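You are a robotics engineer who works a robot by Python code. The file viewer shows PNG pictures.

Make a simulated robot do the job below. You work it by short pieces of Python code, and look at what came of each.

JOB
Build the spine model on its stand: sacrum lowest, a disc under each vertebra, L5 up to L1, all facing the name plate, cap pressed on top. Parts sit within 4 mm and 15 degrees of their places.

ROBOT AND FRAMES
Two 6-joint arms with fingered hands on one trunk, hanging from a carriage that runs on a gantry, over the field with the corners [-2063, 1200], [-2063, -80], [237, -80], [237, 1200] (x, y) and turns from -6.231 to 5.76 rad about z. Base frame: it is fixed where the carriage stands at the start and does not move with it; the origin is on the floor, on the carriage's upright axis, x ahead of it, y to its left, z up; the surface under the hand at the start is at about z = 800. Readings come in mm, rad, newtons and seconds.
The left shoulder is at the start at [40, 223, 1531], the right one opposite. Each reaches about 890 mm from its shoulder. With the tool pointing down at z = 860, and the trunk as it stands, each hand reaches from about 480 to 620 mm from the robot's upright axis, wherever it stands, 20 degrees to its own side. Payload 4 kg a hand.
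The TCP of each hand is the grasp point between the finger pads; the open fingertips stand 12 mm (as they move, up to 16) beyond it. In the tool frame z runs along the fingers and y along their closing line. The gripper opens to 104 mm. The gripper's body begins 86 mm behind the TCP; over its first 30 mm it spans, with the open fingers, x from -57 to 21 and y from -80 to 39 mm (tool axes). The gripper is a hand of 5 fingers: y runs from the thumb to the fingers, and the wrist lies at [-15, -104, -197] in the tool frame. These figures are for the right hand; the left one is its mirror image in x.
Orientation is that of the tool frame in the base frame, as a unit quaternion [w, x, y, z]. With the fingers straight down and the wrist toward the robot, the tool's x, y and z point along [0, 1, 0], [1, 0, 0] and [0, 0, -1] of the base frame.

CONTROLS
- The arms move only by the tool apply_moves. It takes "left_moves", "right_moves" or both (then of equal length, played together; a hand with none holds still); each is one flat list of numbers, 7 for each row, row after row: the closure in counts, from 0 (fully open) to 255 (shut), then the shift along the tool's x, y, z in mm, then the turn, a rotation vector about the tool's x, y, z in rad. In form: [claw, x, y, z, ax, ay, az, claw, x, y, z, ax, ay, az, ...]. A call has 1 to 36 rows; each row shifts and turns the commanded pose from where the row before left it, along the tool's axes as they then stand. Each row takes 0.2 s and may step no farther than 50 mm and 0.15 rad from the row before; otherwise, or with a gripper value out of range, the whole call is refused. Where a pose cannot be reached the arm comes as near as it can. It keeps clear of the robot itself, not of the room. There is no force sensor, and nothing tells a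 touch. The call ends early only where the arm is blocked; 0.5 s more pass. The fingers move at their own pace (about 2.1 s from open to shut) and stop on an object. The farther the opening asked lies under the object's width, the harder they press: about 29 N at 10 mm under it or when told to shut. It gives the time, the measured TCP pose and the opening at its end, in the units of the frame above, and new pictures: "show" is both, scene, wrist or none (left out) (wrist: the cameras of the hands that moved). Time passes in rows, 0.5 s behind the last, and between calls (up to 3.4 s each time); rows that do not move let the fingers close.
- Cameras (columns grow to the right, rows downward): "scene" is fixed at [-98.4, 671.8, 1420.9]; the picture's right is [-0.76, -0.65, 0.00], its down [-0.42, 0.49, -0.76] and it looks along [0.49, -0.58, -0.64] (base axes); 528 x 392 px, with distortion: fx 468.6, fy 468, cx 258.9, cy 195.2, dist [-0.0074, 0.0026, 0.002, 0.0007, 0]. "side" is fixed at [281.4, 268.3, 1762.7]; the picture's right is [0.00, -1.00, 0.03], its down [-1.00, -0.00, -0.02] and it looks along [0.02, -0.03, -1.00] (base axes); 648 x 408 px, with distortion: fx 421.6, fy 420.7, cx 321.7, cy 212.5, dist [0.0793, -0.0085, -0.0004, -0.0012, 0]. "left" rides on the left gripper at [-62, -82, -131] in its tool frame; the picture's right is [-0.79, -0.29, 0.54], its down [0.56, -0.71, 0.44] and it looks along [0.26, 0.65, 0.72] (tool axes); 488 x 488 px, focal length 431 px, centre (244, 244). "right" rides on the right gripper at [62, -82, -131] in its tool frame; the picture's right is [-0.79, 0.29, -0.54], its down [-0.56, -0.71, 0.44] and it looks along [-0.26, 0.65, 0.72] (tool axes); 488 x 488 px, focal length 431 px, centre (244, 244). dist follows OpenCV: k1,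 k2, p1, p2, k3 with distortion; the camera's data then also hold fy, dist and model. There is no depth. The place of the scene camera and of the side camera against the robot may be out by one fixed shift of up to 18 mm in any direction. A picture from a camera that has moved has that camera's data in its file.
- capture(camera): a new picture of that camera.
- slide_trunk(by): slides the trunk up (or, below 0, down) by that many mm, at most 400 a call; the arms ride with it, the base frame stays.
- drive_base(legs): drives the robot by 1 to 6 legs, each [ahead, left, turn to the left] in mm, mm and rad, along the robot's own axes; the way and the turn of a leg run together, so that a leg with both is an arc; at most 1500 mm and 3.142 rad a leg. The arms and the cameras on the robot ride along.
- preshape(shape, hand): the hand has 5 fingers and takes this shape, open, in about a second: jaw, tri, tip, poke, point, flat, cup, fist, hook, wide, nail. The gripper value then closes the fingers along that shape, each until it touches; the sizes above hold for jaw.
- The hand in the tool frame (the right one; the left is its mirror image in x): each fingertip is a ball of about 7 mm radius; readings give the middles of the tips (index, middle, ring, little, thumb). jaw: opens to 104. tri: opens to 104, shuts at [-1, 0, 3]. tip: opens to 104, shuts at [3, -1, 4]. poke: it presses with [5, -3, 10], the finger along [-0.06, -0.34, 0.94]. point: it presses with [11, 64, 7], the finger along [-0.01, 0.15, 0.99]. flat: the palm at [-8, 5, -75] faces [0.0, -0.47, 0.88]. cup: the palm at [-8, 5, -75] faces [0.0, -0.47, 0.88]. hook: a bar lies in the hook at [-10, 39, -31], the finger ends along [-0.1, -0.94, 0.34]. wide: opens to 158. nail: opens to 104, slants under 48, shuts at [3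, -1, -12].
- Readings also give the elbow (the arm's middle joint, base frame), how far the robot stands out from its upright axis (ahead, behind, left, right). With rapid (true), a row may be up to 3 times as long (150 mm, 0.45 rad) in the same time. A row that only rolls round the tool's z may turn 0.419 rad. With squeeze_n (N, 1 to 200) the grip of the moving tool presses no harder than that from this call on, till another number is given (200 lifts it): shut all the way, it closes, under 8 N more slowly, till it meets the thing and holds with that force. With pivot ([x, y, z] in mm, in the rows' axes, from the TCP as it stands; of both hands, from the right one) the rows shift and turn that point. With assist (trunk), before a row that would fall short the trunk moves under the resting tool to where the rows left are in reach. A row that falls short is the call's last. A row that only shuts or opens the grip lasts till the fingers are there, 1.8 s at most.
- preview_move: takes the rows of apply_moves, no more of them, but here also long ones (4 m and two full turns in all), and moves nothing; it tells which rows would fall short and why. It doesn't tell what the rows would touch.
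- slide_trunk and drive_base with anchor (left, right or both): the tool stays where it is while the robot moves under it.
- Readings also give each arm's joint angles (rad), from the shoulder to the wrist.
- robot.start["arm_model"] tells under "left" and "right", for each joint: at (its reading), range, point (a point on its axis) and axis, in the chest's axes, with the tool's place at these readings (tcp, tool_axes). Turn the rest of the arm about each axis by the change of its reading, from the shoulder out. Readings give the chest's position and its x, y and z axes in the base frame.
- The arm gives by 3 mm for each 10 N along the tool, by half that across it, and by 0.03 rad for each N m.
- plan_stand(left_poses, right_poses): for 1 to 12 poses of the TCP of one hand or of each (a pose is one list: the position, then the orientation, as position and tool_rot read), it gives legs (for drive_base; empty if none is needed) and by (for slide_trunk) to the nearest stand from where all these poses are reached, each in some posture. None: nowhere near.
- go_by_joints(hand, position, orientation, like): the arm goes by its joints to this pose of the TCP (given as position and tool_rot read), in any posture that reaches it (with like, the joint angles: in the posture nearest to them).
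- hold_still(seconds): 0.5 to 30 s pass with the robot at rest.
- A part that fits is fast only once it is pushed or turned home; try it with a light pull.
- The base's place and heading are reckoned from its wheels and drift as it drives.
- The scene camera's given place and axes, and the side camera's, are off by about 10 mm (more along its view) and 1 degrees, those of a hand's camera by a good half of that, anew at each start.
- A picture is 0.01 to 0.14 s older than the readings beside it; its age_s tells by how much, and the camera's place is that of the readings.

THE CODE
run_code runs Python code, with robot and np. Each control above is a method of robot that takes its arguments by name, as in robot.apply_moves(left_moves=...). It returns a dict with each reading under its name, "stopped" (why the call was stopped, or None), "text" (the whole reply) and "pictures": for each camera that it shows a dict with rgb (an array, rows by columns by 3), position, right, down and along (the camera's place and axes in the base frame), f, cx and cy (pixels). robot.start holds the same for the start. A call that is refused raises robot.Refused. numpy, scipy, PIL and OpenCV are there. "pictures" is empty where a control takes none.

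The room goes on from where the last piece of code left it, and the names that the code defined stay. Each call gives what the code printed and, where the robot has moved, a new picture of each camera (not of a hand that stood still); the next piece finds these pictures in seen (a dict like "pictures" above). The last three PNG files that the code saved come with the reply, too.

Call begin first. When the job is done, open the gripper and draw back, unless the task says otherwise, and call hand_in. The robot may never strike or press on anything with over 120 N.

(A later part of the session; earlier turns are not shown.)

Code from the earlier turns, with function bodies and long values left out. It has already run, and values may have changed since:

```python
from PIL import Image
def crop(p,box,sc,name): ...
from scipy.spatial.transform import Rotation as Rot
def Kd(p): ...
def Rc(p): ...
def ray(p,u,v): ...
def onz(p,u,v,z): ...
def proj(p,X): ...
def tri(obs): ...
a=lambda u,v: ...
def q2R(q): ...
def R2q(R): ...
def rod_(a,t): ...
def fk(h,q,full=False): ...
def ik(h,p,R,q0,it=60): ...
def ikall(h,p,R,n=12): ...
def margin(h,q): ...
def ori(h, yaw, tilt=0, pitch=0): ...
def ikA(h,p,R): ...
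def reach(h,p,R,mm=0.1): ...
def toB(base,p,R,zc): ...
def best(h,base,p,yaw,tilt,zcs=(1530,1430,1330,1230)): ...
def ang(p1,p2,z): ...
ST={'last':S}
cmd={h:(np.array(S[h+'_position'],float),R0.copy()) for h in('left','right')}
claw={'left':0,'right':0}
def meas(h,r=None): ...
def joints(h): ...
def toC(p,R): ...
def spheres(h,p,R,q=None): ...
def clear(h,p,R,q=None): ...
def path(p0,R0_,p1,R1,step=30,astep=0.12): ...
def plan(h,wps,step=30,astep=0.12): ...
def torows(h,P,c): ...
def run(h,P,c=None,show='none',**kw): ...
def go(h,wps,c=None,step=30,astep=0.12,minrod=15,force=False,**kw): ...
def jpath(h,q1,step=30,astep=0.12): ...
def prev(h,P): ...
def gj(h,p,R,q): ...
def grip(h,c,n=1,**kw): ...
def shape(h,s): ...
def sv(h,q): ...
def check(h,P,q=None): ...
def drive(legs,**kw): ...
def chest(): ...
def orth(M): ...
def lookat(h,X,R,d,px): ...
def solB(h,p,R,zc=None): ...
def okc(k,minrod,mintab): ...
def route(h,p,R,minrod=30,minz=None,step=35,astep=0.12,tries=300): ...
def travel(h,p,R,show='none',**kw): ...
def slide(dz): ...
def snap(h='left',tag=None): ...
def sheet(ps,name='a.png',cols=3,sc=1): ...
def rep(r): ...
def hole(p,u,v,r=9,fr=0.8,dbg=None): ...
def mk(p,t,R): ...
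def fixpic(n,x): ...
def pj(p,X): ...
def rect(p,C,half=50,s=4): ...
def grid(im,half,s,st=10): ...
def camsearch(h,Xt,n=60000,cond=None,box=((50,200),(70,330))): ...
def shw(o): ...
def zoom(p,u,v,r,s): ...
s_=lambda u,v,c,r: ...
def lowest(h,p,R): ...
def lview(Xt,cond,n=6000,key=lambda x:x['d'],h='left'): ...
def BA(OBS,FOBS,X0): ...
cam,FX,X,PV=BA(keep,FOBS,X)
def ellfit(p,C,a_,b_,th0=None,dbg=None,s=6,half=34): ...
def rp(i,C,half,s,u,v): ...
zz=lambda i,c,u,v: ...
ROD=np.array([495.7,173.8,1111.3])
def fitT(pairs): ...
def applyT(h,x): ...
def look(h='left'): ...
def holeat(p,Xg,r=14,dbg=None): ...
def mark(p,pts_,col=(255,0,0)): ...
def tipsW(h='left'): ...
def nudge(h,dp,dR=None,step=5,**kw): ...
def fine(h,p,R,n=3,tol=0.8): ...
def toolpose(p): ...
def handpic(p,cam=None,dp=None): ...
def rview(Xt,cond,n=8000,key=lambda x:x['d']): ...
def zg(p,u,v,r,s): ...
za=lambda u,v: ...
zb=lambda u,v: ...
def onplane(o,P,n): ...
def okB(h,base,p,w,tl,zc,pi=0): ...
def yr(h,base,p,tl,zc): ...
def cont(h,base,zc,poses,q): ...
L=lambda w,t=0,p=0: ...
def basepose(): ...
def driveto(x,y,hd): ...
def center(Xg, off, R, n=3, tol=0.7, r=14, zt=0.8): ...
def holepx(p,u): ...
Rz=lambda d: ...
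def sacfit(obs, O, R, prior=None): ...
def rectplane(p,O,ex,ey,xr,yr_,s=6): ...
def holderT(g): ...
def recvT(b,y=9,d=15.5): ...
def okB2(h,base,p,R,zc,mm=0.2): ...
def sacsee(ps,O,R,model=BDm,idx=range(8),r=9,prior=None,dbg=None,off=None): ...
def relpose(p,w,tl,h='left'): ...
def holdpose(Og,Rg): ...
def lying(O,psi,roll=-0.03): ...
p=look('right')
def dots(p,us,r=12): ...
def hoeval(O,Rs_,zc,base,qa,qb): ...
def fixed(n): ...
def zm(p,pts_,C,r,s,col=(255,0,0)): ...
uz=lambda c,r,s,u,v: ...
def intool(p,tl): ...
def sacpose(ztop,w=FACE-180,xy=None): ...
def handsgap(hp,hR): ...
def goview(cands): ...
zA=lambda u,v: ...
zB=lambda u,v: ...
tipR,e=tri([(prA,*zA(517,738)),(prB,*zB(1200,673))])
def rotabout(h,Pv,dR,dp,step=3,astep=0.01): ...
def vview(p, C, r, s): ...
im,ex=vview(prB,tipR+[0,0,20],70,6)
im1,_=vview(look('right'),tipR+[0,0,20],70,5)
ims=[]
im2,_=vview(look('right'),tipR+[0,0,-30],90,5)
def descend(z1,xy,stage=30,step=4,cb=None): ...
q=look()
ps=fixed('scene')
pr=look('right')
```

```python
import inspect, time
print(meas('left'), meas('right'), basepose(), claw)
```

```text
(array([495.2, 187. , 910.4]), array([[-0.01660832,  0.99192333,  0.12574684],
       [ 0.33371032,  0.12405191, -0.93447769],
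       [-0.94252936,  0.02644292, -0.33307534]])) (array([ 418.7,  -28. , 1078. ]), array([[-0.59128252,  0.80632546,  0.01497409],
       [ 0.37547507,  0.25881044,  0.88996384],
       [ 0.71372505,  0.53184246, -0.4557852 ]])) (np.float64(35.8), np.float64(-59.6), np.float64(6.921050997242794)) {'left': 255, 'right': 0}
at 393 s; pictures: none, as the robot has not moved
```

```python
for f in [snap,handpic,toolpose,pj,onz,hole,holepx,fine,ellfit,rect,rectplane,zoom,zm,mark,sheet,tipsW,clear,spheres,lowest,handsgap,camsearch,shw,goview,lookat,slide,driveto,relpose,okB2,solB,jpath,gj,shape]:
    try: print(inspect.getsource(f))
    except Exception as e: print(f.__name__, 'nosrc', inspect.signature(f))
nudge('left',(0,0,-3.5),step=2)
nudge('left',(0,0,-3.5),step=2)
p=look('right');im,ex=vview(p,np.r_[ROD,880],90,4);Image.fromarray(im).save('a.png')
```

```text
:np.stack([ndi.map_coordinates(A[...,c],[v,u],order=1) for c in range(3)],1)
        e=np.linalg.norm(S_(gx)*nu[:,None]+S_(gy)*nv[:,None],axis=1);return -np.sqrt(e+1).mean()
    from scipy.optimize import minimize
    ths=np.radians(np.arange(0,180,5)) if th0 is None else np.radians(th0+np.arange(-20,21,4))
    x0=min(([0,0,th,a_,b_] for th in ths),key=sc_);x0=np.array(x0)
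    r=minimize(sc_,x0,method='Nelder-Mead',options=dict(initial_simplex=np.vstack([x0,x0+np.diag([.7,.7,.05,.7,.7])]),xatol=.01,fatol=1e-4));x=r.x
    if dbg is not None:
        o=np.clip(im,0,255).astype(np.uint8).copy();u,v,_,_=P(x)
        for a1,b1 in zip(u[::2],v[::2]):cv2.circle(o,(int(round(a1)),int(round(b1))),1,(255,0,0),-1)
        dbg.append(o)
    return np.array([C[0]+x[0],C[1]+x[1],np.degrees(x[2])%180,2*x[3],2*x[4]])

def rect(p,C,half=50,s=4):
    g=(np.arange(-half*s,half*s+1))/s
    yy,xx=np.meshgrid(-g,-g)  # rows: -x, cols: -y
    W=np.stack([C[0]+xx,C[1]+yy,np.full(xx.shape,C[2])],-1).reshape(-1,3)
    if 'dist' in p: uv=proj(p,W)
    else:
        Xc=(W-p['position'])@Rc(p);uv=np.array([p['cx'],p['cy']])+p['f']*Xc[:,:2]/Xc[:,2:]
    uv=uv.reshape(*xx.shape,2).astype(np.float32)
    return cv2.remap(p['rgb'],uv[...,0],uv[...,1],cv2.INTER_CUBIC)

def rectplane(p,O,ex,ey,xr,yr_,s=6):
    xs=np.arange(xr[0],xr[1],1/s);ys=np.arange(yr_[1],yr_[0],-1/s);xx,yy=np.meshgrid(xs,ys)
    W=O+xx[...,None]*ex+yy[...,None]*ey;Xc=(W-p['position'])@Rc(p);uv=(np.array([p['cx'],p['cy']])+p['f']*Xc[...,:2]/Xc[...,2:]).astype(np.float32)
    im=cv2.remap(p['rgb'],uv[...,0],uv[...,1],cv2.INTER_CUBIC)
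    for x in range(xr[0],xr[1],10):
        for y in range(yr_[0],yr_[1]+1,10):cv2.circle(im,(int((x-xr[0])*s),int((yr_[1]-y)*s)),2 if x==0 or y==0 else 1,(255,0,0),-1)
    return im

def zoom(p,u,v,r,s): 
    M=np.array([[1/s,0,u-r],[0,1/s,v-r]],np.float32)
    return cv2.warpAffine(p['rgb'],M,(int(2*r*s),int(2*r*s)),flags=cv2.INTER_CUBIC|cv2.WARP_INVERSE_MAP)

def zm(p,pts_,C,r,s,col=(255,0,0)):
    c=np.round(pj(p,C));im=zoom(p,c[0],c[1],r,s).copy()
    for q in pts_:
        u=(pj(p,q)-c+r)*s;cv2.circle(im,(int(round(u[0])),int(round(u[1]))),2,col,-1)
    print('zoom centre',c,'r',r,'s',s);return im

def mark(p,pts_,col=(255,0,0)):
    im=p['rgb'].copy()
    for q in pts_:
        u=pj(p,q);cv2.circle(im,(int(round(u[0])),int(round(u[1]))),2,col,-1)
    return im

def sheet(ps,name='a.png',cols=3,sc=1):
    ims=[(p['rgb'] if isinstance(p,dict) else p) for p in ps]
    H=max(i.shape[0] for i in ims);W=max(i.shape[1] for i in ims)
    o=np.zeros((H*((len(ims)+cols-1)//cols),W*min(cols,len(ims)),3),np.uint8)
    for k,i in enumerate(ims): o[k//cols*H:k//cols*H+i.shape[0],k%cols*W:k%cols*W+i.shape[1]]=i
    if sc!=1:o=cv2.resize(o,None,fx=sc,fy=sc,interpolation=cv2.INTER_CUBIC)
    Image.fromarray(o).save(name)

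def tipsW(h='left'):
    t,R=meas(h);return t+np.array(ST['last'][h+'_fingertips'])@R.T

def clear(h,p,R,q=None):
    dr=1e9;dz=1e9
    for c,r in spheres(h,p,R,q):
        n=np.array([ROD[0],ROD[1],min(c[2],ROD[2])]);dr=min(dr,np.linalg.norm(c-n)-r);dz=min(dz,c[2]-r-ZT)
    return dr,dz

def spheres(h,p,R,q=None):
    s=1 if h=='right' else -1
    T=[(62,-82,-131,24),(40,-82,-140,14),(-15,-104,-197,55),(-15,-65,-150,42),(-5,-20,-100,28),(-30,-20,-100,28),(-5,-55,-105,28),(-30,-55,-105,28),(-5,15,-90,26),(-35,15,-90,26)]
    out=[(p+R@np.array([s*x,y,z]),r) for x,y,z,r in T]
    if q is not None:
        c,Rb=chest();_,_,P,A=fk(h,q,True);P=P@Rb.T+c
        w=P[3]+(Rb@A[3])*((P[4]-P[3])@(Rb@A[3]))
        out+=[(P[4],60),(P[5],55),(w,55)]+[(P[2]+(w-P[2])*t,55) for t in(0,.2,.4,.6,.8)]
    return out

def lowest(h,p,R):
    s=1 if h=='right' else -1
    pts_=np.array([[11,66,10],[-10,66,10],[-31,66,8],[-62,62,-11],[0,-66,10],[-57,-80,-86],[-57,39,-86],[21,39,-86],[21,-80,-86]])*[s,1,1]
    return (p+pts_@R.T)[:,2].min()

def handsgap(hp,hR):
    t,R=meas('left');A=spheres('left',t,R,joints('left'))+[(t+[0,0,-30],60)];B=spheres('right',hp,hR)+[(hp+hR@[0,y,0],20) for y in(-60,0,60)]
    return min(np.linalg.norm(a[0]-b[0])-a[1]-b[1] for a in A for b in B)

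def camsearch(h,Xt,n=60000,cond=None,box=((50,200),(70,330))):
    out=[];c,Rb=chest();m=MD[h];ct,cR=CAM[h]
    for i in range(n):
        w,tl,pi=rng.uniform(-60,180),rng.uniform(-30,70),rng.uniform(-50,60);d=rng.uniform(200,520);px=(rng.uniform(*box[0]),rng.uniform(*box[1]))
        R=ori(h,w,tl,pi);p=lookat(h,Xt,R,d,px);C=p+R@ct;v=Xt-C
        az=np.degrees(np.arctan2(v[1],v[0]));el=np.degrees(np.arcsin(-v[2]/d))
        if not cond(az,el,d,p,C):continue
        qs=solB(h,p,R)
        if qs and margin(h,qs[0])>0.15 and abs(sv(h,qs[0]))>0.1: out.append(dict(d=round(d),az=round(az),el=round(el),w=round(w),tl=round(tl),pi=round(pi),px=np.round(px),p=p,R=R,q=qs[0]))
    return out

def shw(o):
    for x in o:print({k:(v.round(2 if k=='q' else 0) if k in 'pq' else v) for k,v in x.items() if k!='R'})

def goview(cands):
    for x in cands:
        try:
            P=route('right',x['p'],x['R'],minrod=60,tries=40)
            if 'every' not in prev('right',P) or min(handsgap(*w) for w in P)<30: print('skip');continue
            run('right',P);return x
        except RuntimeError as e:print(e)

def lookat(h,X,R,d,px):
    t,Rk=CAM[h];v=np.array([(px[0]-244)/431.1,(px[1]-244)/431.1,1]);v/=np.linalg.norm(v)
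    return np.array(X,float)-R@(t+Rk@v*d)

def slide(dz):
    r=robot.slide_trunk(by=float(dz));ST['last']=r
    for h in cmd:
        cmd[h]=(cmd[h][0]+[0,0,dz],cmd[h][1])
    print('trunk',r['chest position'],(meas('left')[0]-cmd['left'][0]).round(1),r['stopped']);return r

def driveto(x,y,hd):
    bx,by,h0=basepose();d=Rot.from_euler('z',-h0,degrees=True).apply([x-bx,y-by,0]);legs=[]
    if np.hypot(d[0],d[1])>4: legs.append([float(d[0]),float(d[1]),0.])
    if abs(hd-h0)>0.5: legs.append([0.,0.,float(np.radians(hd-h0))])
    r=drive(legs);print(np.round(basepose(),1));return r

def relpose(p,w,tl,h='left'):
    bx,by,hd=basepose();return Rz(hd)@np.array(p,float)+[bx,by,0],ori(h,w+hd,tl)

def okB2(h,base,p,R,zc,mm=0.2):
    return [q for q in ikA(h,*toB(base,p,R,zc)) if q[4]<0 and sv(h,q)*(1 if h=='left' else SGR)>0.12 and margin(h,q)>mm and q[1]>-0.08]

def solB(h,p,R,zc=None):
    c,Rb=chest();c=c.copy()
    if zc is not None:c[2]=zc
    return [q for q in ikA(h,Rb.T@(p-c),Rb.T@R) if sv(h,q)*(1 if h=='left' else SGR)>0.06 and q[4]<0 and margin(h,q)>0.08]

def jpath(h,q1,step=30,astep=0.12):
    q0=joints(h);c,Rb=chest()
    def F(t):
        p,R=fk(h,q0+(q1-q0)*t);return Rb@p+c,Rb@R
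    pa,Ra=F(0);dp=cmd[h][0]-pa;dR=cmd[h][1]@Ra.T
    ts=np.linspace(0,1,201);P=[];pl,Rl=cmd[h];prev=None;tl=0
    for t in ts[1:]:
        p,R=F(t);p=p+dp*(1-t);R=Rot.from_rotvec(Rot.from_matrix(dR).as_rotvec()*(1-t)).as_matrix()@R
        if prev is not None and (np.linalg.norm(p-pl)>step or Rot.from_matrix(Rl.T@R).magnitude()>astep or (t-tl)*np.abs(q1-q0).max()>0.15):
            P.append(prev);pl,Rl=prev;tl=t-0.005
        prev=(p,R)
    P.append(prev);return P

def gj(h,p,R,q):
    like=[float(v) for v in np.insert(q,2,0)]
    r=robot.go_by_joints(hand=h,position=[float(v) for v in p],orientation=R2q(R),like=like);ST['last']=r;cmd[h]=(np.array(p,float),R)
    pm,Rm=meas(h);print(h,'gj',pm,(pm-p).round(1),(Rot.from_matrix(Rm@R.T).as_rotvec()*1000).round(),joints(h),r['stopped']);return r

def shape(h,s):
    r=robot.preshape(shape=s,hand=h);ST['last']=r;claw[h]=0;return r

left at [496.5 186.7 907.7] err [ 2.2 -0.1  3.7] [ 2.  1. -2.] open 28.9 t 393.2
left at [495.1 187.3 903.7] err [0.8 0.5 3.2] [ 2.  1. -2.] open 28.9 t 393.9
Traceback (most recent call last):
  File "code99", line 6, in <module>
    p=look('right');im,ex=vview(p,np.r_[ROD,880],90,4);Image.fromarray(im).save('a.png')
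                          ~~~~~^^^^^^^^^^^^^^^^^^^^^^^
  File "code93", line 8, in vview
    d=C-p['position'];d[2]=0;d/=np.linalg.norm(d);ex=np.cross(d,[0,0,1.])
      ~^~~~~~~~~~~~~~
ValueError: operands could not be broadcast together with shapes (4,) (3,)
at 394 s; pictures: scene, left, side
```

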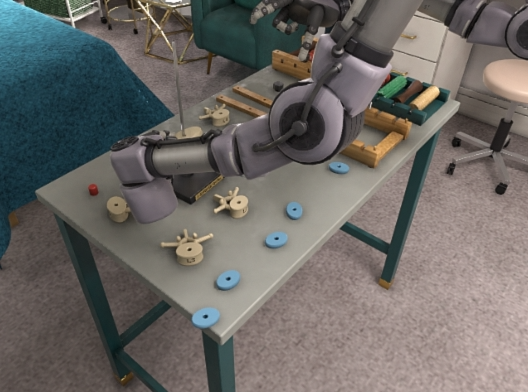

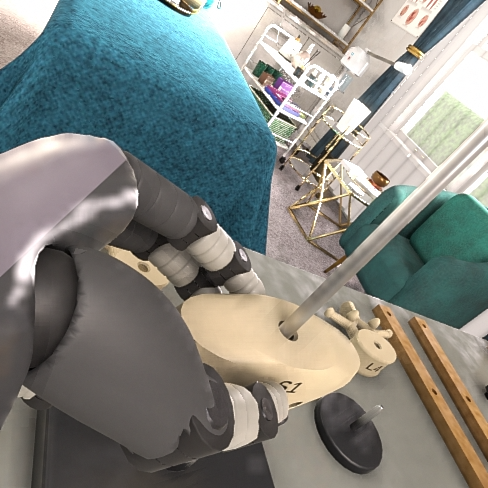

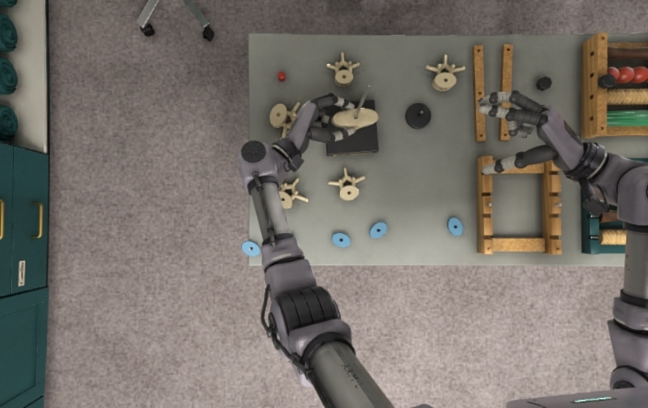

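```python
print(ROD)
p=look('right');im,ex=vview(p,np.r_[ROD[:2],880],90,4);sheet([im,p['rgb']],'a.png',2)
```

```text
[ 495.7  173.8 1111.3]
at 394 s; pictures: a.png
```

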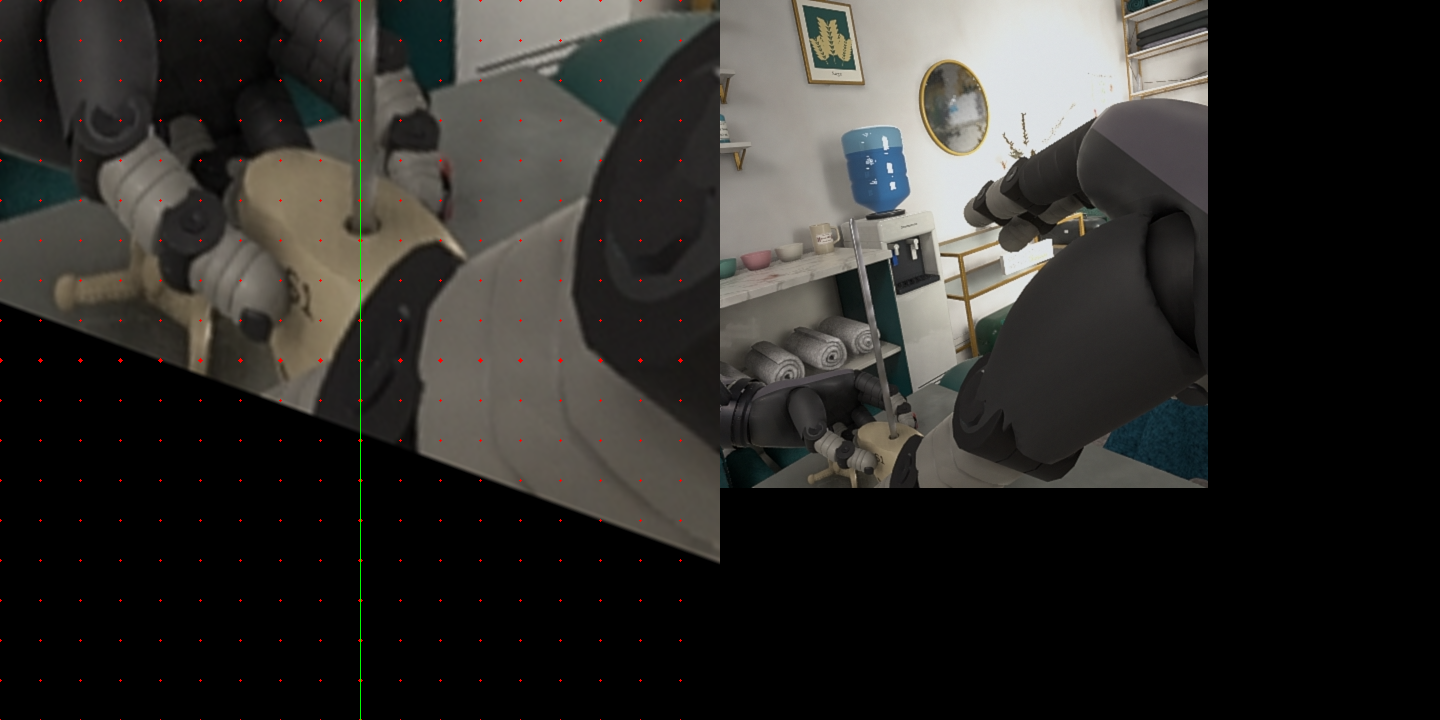

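```python
pa=look('left');ra=look('right')
nudge('left',(0,0,-1.2),step=2)
pb=look('left');rb=look('right')
for c in (190,170,150,130,110): grip('left',c,2)
pc=look('left');rc=look('right')
sheet([zoom(x,280,350,110,2) for x in (pa,pb,pc)]+[zoom(x,175,440,44,5) for x in (ra,rb,rc)],'a.png',3)
print(tipsW().round(1))
```

```text
left at [495.2 187.2 902.7] err [0.9 0.4 3.4] [ 2.  1. -2.] open 28.9 t 394.4
left at [495.1 187.2 902.6] err [0.8 0.4 3.3] [ 2.  1. -2.] open 29.3 t 395.0
left at [493.6 187.1 901.3] err [-0.7  0.3  2. ] [ 2.  1. -2.] open 33.0 t 396.3
left at [493.7 187.  901.4] err [-0.6  0.2  2.1] [ 2.  1. -2.] open 42.8 t 397.5
left at [493.7 187.  901.4] err [-0.6  0.2  2.1] [ 2.  1. -2.] open 49.1 t 398.3
left at [493.7 187.  901.4] err [-0.6  0.2  2.1] [ 2.  1. -2.] open 57.6 t 399.3
[[529.7 184.4 910.1]
 [531.7 190.3 891.3]
 [478.9 246.3 895.6]
 [476.6 257.7 881.8]
 [456.  179.2 899.5]]
at 399 s; pictures: scene, left, side, a.png
```

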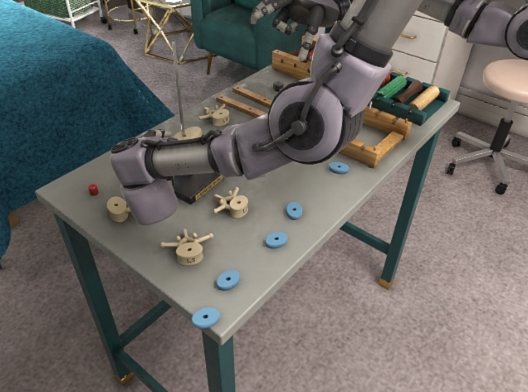

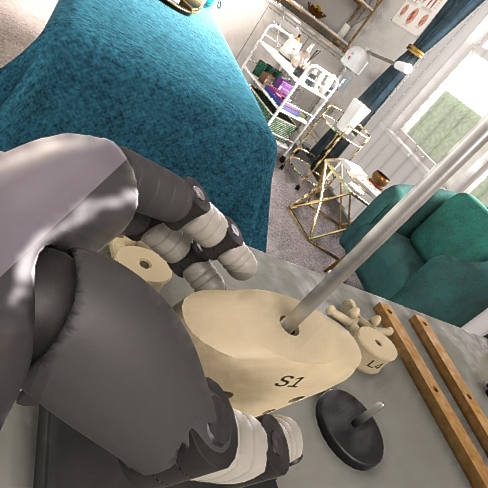

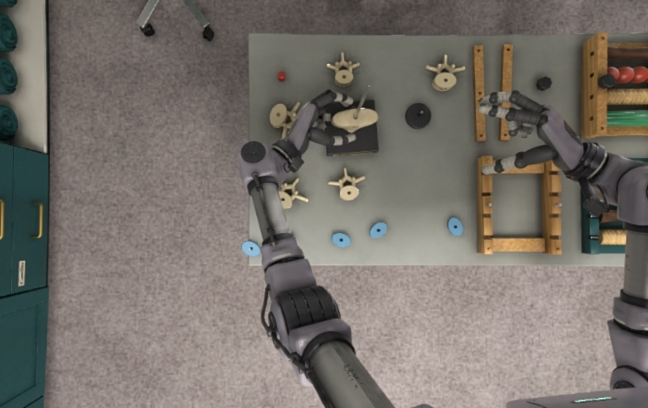

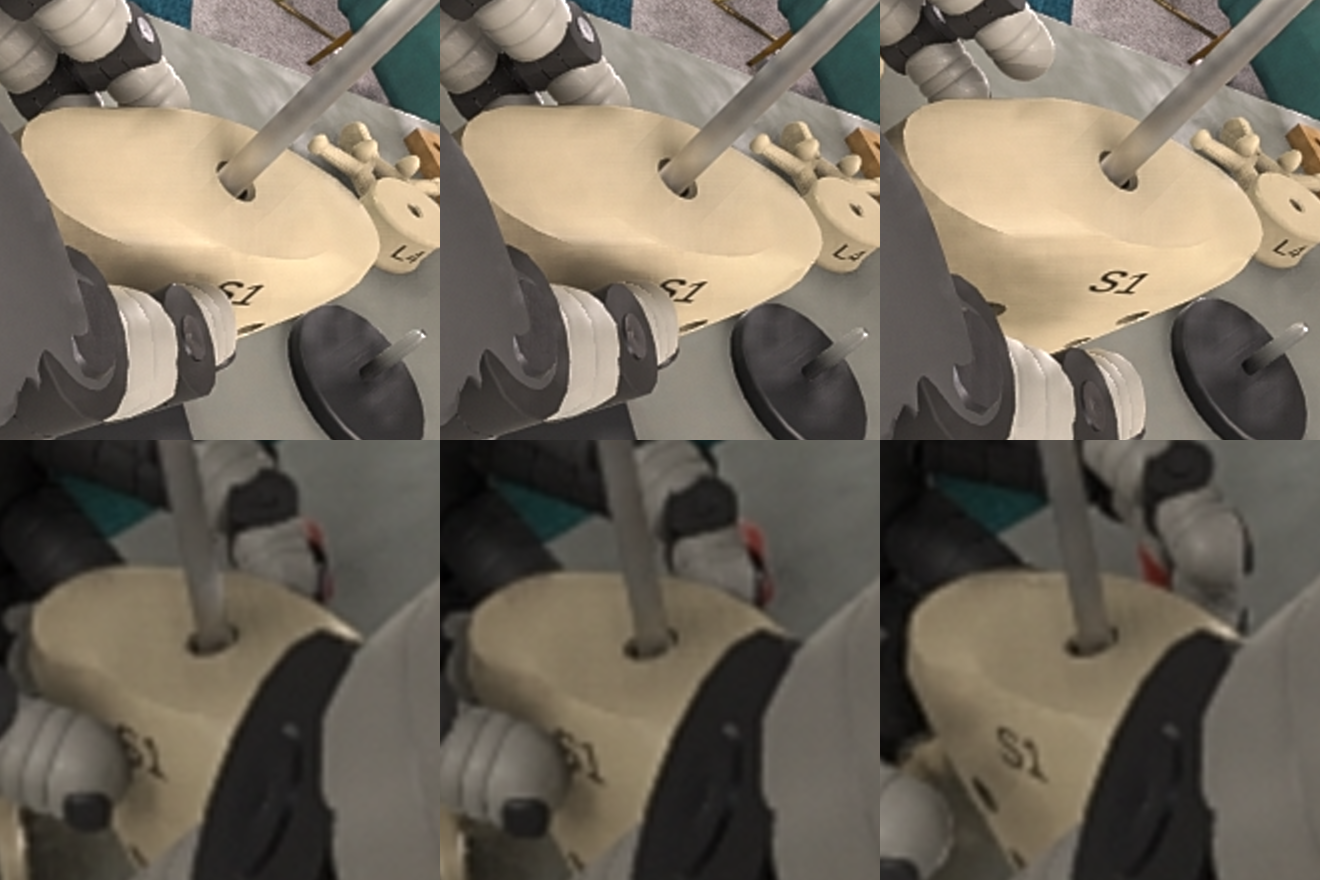

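```python
grip('left',70,2)
p0,R0c=cmd['left']
P=plan('left',[(p0+[-6,30,25],None),(p0+[-10,75,60],None)],12);k=check('left',P);print(k,prev('left',P))
print(joints('left'))
if k['err']<0.002:
    run('left',P)
pc=look('left');rc=look('right');sheet([pc,rc],'a.png',2)
```

```text
left at [493.7 187.  901.4] err [-0.6  0.2  2.1] [ 2.  1. -2.] open 74.7 t 400.3
{'err': 0.0, 'margin': 0.71, 'rod': 82, 'fing': 21, 'tab': 77, 'dq': 0.03, 'sv': 0.192, 'q': array([ 0.12,  0.47,  1.16,  1.9 , -1.04, -0.37])} every row is in reach
[ 0.195  0.295  0.962  1.819 -1.018 -0.536]
left at [484.  260.6 961.3] err [-0.3 -1.2  2. ] [ 3.  2. -3.] open 74.7 t 402.6
at 403 s; pictures: scene, left, side, a.png
```

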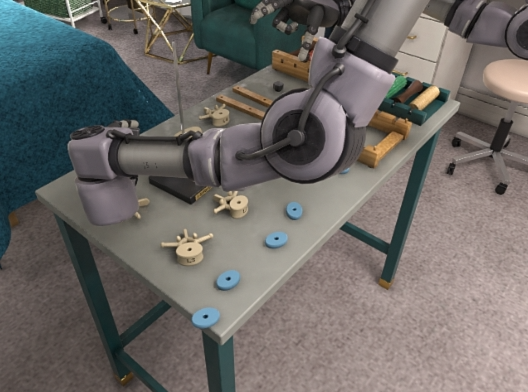

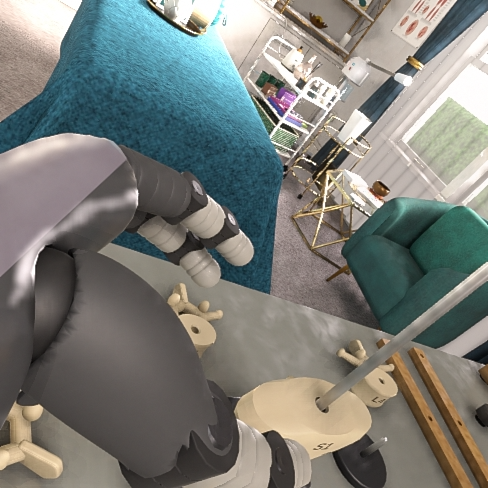

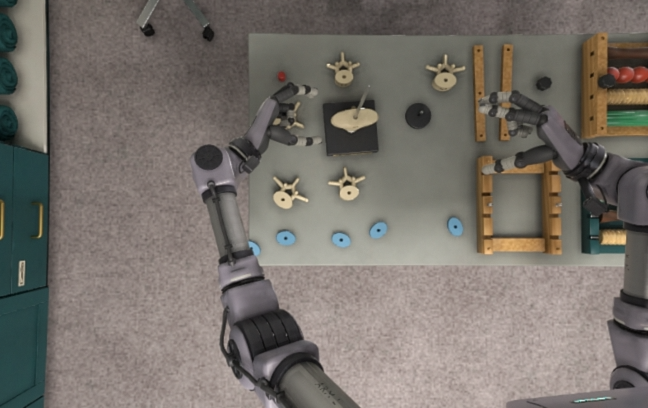

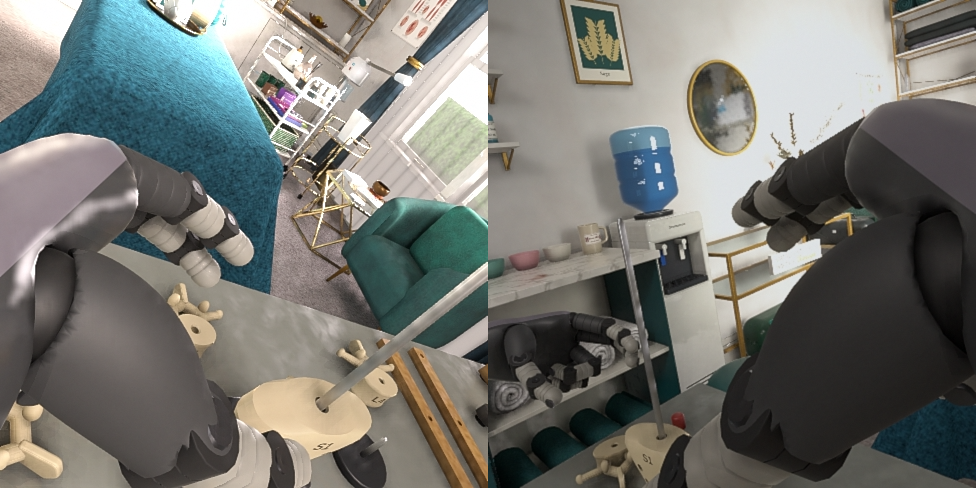

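```python
picks={'d1':-34,'d2':-10,'d3':-24,'d4':42,'d5':-67,'vB':-22.5,'vE':94,'vC':54.4,'vD':99.5,'vA':94}
def zr(h,base,ps,R):
    return [zc for zc in range(1330,1720,30) if all(okB2(h,base,p,R,zc) for p in ps)]
def rng_(l): return f'{l[0]}-{l[-1]}' if l else '-'
for base in [(-108,-60,-16),(-60,-60,-16),(-108,-60,-30),(-60,-60,-35),(-30,-60,-45),(35,-60,7),(-60,-60,0)]:
    s=''
    for k,w in picks.items():
        s+=f"{k}:{rng_(zr('left',base,[X[k]+[0,0,-8],X[k]+[0,0,70]],L(w,28)))} "
    for w in(5,95):
        s+=f" rod{w}:{rng_(zr('left',base,[np.r_[ROD[:2],z] for z in(920,1030,1150)],L(w,28)))}"
    print(base,s)
```

```text
(-108, -60, -16) d1:1420-1420 d2:1510-1510 d3:1390-1540 d4:- d5:1450-1510 vB:- vE:- vC:1360-1450 vD:- vA:1330-1360  rod5:1360-1570 rod95:1480-1570
(-60, -60, -16) d1:1450-1450 d2:1480-1510 d3:1420-1570 d4:- d5:- vB:1330-1330 vE:- vC:1390-1450 vD:- vA:1330-1420  rod5:1480-1600 rod95:1540-1600
(-108, -60, -30) d1:- d2:- d3:- d4:1330-1480 d5:1330-1540 vB:- vE:1330-1330 vC:- vD:1360-1480 vA:1330-1420  rod5:- rod95:1570-1600
(-60, -60, -35) d1:- d2:- d3:1540-1570 d4:1450-1450 d5:1360-1570 vB:- vE:1330-1390 vC:- vD:1360-1420 vA:1330-1480  rod5:- rod95:1600-1600
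(-30, -60, -45) d1:- d2:- d3:- d4:- d5:1390-1600 vB:- vE:1390-1420 vC:1570-1570 vD:- vA:1360-1450  rod5:- rod95:-
(35, -60, 7) d1:1360-1480 d2:1420-1540 d3:1360-1570 d4:- d5:- vB:1330-1360 vE:- vC:1330-1450 vD:- vA:-  rod5:1420-1630 rod95:-
(-60, -60, 0) d1:1360-1450 d2:1390-1510 d3:1330-1570 d4:- d5:- vB:- vE:- vC:1330-1450 vD:- vA:-  rod5:1360-1570 rod95:-
at 403 s; pictures: none, as the robot has not moved
```

```python
TL=28
P=plan('left',[((440,300,1000),L(0,55)),((330,320,980),L(-10,TL))],25,0.1);k=check('left',P);print(k,prev('left',P))
assert okc(k,30,30)
run('left',P)
shape('left','tip')
ST['verb']=False
TT={}
for c in (0,100,130,160,175,190):
    grip('left',c,1);TT[c]=np.array(ST['last']['left_fingertips']);print(c,ST['last']['left_opening'],TT[c].tolist())
grip('left',110,1)
ST['verb']=True
```

```text
{'err': 0.0001, 'margin': 0.54, 'rod': 160, 'fing': 104, 'tab': 153, 'dq': 0.15, 'sv': 0.25, 'q': array([-0.48,  0.9 ,  1.97,  1.37, -0.73, -0.12])} every row is in reach
left at [332.5 320.9 981.2] err [2.5 0.9 1.2] [10. -0.  2.] open 74.7 t 404.9
0 99.8 [[-11.1, 56.9, 3.1], [9.7, -3.6, -46.9], [25.6, -7.5, -55.3], [42.4, -8.8, -61.6], [-0.4, -59.2, 2.7]]
100 64.2 [[-9.3, 37.0, 3.6], [9.7, -3.6, -46.9], [26.2, -6.8, -54.4], [42.2, -9.6, -62.1], [0.1, -39.2, 2.9]]
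130 50.8 [[-8.0, 30.7, 4.2], [9.7, -3.6, -46.9], [26.2, -6.8, -54.4], [42.2, -9.6, -62.1], [0.1, -33.3, 2.9]]
160 40.3 [[-7.7, 26.1, 3.7], [9.7, -3.6, -46.9], [26.2, -6.8, -54.4], [42.2, -9.6, -62.1], [-0.3, -27.0, 3.8]]
175 30.0 [[-6.8, 21.4, 4.5], [9.7, -3.6, -46.9], [26.2, -6.8, -54.4], [42.2, -9.6, -62.1], [-0.5, -24.2, 3.1]]
190 26.8 [[-7.0, 14.9, 3.0], [10.5, -3.6, -49.1], [26.4, -7.3, -56.6], [41.9, -9.7, -62.9], [0.2, -17.6, 2.8]]
at 413 s; pictures: scene, left, side
```

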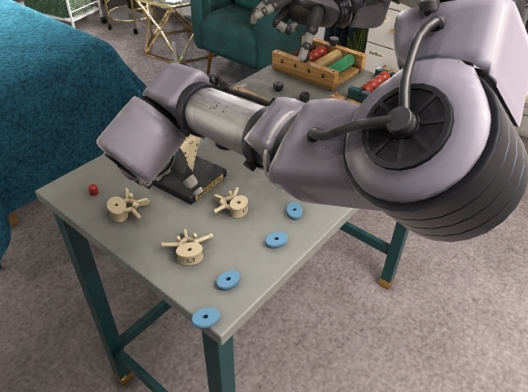

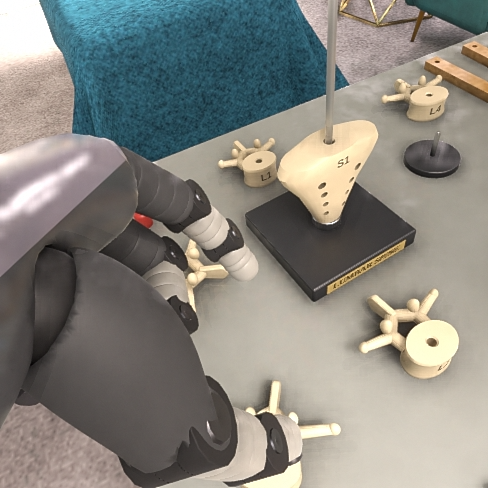

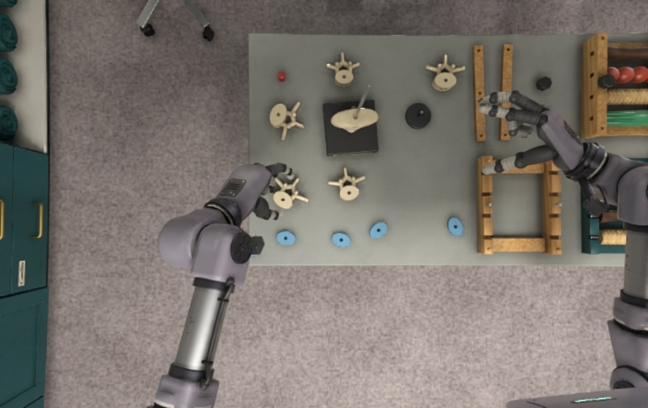

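```python
def align(a,b):
    a=np.array(a,float)/np.linalg.norm(a);b=np.array(b,float)/np.linalg.norm(b);v=np.cross(a,b);return Rot.from_rotvec(v/np.linalg.norm(v)*np.arcsin(np.linalg.norm(v))).as_matrix()
Rfix=align([-6.7,46,0.8],[0,1,0]);PC=np.array([-3.6,-1.,3.6])
LD=lambda w,t=TL:L(w,t)@Rfix
k_='d2';R=LD(-10);T=X[k_]+[0,0,30]-R@PC
P=plan('left',[(T+[0,0,60],R),(T,R)],25,0.1);k=check('left',P);print(k,prev('left',P));assert okc(k,30,20)
run('left',P)
p=look();H,u=holeat(p,X[k_]);dbg=[];e=ellfit(p,H-[0,0,0],21.5,16,80,dbg=dbg);print(H,u,e)
sheet([mark(p,[H,X[k_]]),dbg[0],rect(p,H,40,6)],'a.png',3)
```

```text
{'err': 0.0, 'margin': 0.47, 'rod': 224, 'fing': 185, 'tab': 77, 'dq': 0.08, 'sv': 0.193, 'q': array([-0.53,  0.64,  1.65,  1.41, -0.65, -0.47])} every row is in reach
left at [243.  326.  840.2] err [ 1.4 -1.  -0.7] [ 1.  2. -1.] open 58.6 t 415.1
[240.23702032 322.40628014 809.44335379] (np.float64(260.23897049611537), np.float64(374.23325385008695)) [240.20592146 322.01672226  77.69436018  43.79701111  32.33464621]
at 415 s; pictures: scene, left, side, a.png
```

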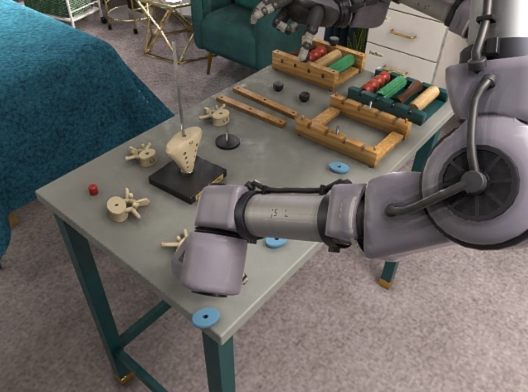

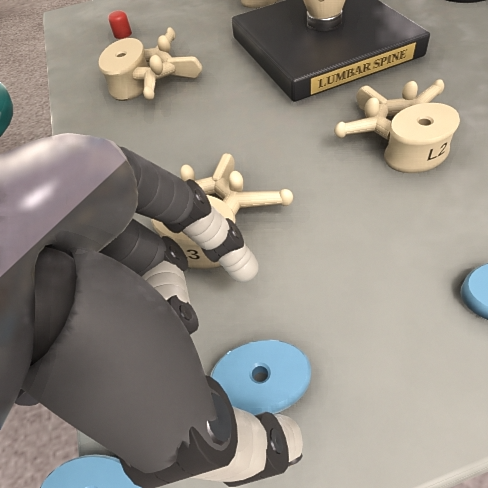

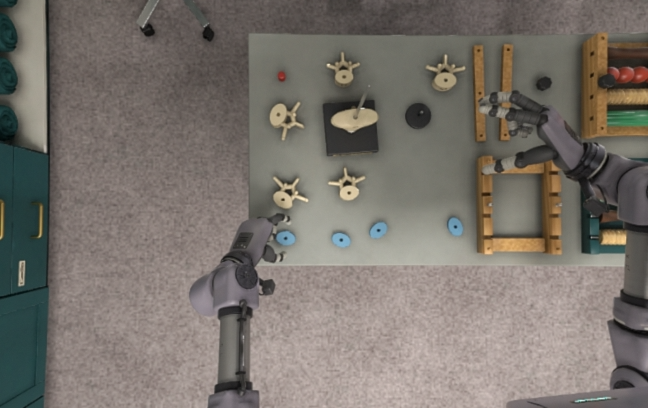

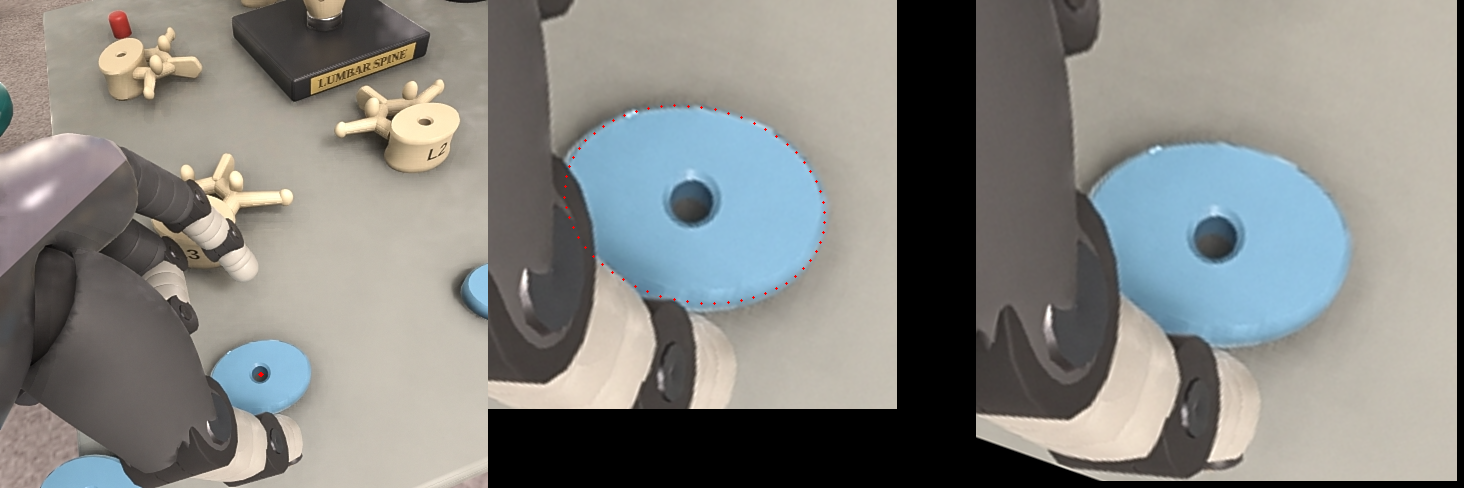

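```python
R=LD(-11);grip('left',135,1)
go('left',[(H+[0,0,10]-R@PC,R)],step=10)
p,H=center(H,np.array([0,0,6])-R@PC,R)
print(tipsW().round(1)[[0,4]])
nudge('left',(0,0,-6),step=3)
p,H=center(H,np.array([0,0,807.6-H[2]])-R@PC,R,n=2)
print(tipsW().round(1)[[0,4]])
sheet([zoom(p,270,340,110,3)],'a.png')
```

```text
left at [242.8 326.1 840.5] err [ 1.2 -0.9 -0.4] [1. 2. 0.] open 48.3 t 416.2
left at [240.2 327.4 821.5] err [-1.4  0.2  0.6] [-1. -2. -3.] open 49.0 t 417.1
  hole [239.2 322.8 809.4] e [ 0.1  0.5 -4.5] rot [-0.  1.  2.]
  hole [240.9 322.6 809.4] e [-0.1  0.6 -2.1] rot [1. 1. 0.]
  hole [240.2 322.2 809.4] e [-0.6  0.1  0.4] rot [1. 1. 2.]
[[272.3 315.6 815.8]
 [210.3 327.4 816.1]]
left at [242.7 328.6 811.4] err [1.1 0.5 1.7] [-1. -2. -3.] open 49.0 t 419.1
  hole [240.6 322.7 809.4] e [-0.1 -1.1 -2.3] rot [-1.  0. -0.]
  hole [241.4 323.  809.4] e [ 0.3 -1.  -1.9] rot [-0.  0.  1.]
  hole [241.5 322.9 809.4] e [ 0.  -1.1 -2. ] rot [-1. -3.  1.]
[[273.2 317.6 810.3]
 [209.3 328.2 810.9]]
at 420 s; pictures: scene, left, side, a.png
```

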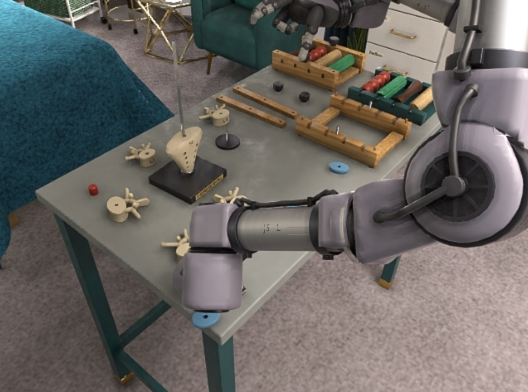

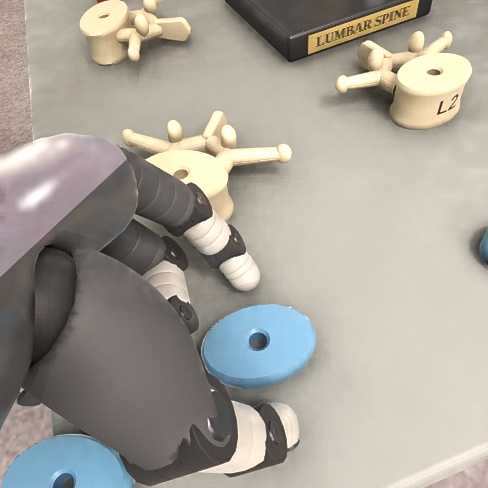

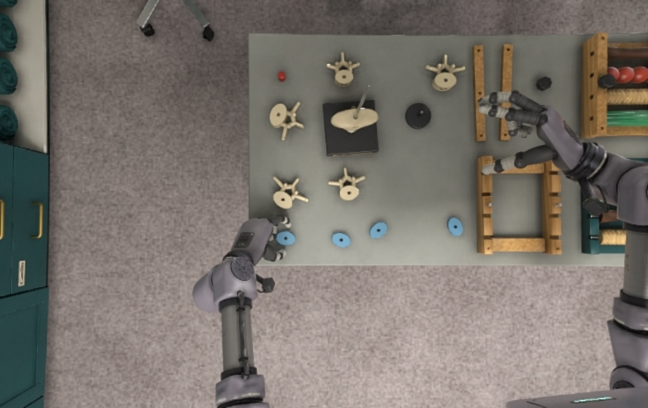

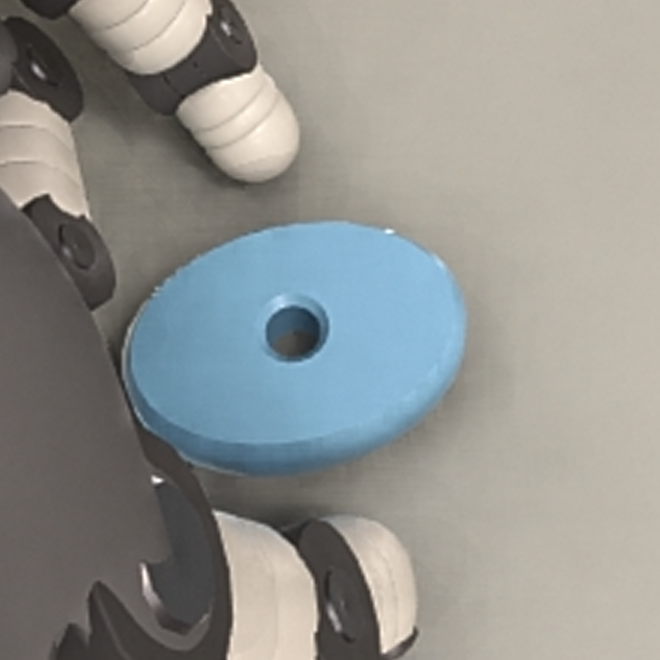

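```python
print(cmd['left'][0],meas('left')[0],ST['last']['left_fingertips'])
ST['verb']=False
def st(tag=''):
    t,R_=meas('left');print(tag,'cmd z',cmd['left'][0][2].round(1),'err',(t-cmd['left'][0]).round(1),(Rot.from_matrix(R_@cmd['left'][1].T).as_rotvec()*1000).round(),'tips z',tipsW()[[0,4],2].round(1),np.array(ST['last']['left_fingertips'])[[0,4]].tolist())
st()
nudge('left',(0,0,8),step=4);st()
for i in range(4):
    nudge('left',(0,0,-1.5));st()
p=look();sheet([zoom(p,270,350,110,4)],'a.png')
```

```text
[241.72004388 326.36446686 806.28820998] [243.1 328.7 811.4] [[-8.6, 30.7, 3.8], [10.4, -3.2, -47.8], [26.0, -7.7, -54.9], [42.0, -8.5, -61.8], [-1.0, -33.6, 3.3]]
 cmd z 806.3 err [1.4 2.3 5.1] [-1.  5. -2.] tips z [810.3 810.9] [[-8.6, 30.7, 3.8], [-1.0, -33.6, 3.3]]
 cmd z 814.3 err [2.  1.3 2.1] [ 0. -0. -4.] tips z [815.4 815.2] [[-8.6, 30.7, 3.8], [0.7, -32.1, 2.9]]
 cmd z 812.8 err [0.2 0.7 1. ] [ 0. -0. -4.] tips z [812.8 812.6] [[-8.6, 30.7, 3.8], [0.7, -32.1, 2.9]]
 cmd z 811.3 err [0.5 0.8 1.5] [ 0. -0. -4.] tips z [811.8 811.6] [[-8.6, 30.7, 3.8], [0.7, -32.1, 2.9]]
 cmd z 809.8 err [1.2 1.9 1.9] [ 0. -0. -4.] tips z [810.7 810.5] [[-8.6, 30.7, 3.8], [0.7, -32.1, 2.9]]
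 cmd z 808.3 err [0.7 2.1 2.7] [ 1.  0. -1.] tips z [810.  809.8] [[-8.6, 30.7, 3.8], [0.7, -32.1, 2.9]]
at 423 s; pictures: scene, side, a.png
```

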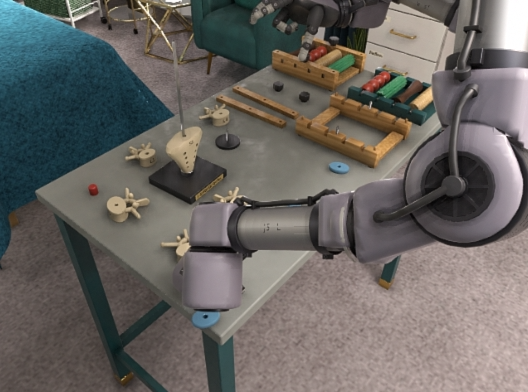

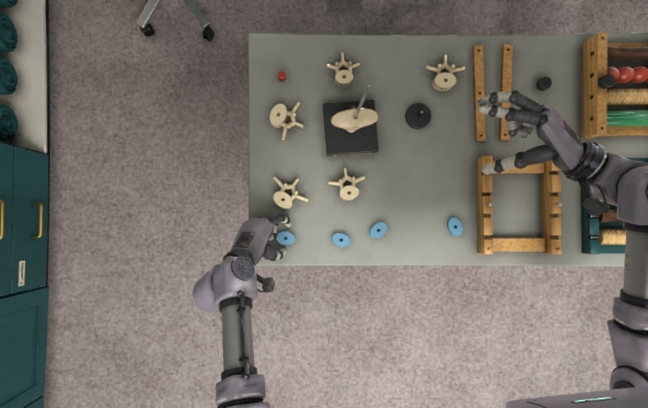

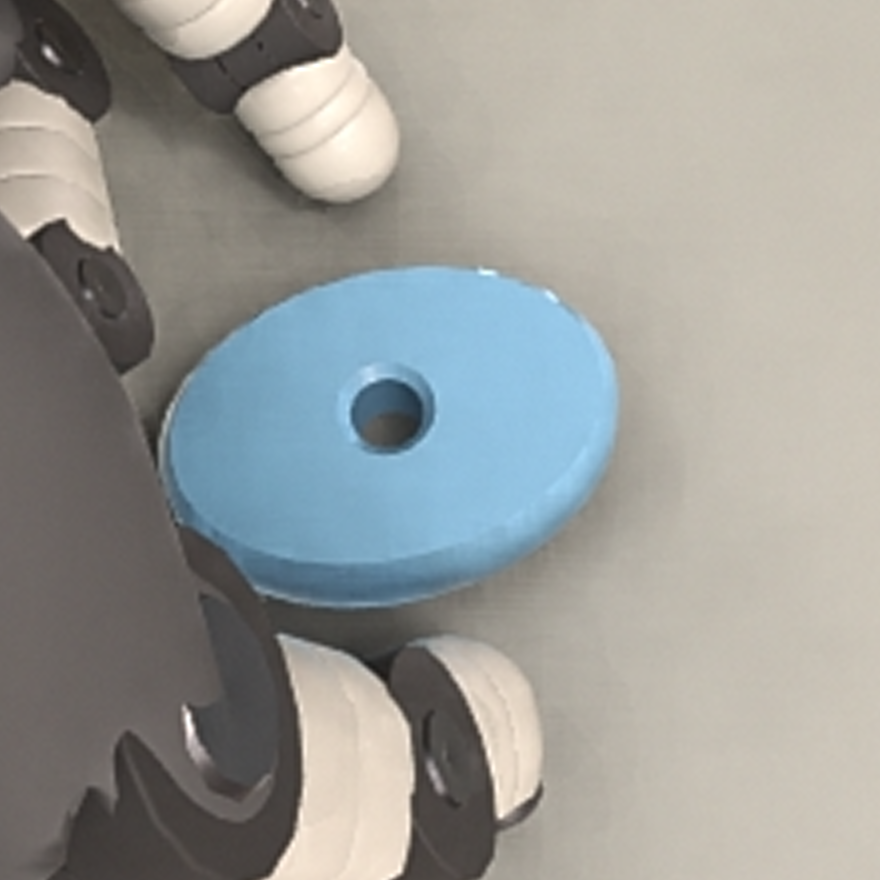

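```python
nudge('left',(0,0,1.0));st()
Xt=np.array([241,323,812.])
def cond(az,el,d,p,C): return el<32 and d<380 and 50<az<125 and p[2]>865
o=camsearch('right',Xt,30000,cond)
o=[x for x in o if lowest('right',x['p'],x['R'])>850 and clear('right',x['p'],x['R'],x['q'])[1]>40 and clear('right',x['p'],x['R'],x['q'])[0]>70 and handsgap(x['p'],x['R'])>40]
o.sort(key=lambda x:x['el']+x['d']*0.05);print(len(o));shw(o[:10])
```

```text
cmd z 809.3 err [-0.8  0.5  1.1] [ 1.  0. -1.] tips z [809.4 809.2] [[-8.6, 30.7, 3.8], [0.7, -32.1, 2.9]]
0
at 424 s; pictures: scene, side
```

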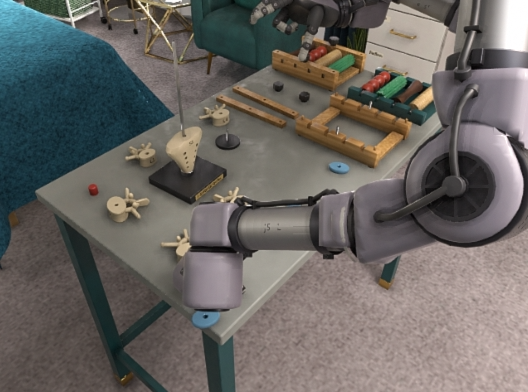

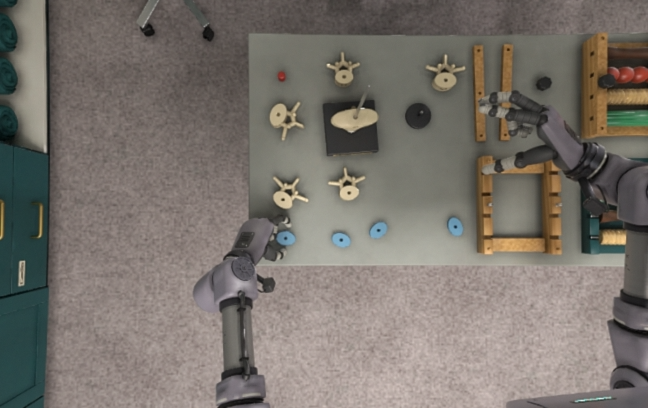

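```python
p0=look();H0,u0=holeat(p0,H);t,Rt=toolpose(p0);tp=np.array(ST['last']['left_fingertips'])[[0,4]];tw=t+tp@Rt.T;print(H0,tw.mean(0),tw)
grip('left',165,1);st('165')
grip('left',255,3,squeeze_n=4);st('shut');print(ST['last']['left_opening'])
p1=look();H1,u1=holeat(p1,H0);print(H1,u1)
nudge('left',(0,0,8),step=3);st('lift');print(ST['last']['left_opening'])
p2=look();u2=holepx(p2,u1);print(u2)
sheet([zoom(x,265,345,100,2.4) for x in(p0,p1,p2)],'a.png')
```

```text
[239.65320382 322.51461668 809.44335379] [239.97726622 321.88419357 809.41507868] [[271.13144675 315.78574107 809.51954265]
 [208.82308569 327.98264606 809.31061472]]
165 cmd z 809.3 err [0.5 0.7 1.8] [ 1.  0. -1.] tips z [809.1 810.5] [[-8.4, 26.1, 5.1], [0.1, -27.0, 2.3]]
shut cmd z 809.3 err [0.4 0.6 2.1] [ 1.  0. -1.] tips z [809.6 809.5] [[-6.9, 18.1, 4.6], [-0.3, -22.9, 3.7]]
24.4
[239.12508739 323.32481434 809.44335379] (np.float64(253.91127358410978), np.float64(347.42266738023835))
lift cmd z 817.3 err [1.7 1.1 2.1] [-1. -1. -0.] tips z [817.6 817.5] [[-6.9, 18.1, 4.6], [-0.3, -22.9, 3.7]]
22.2
[254.29358366 347.46278934]
at 428 s; pictures: scene, left, side, a.png
```

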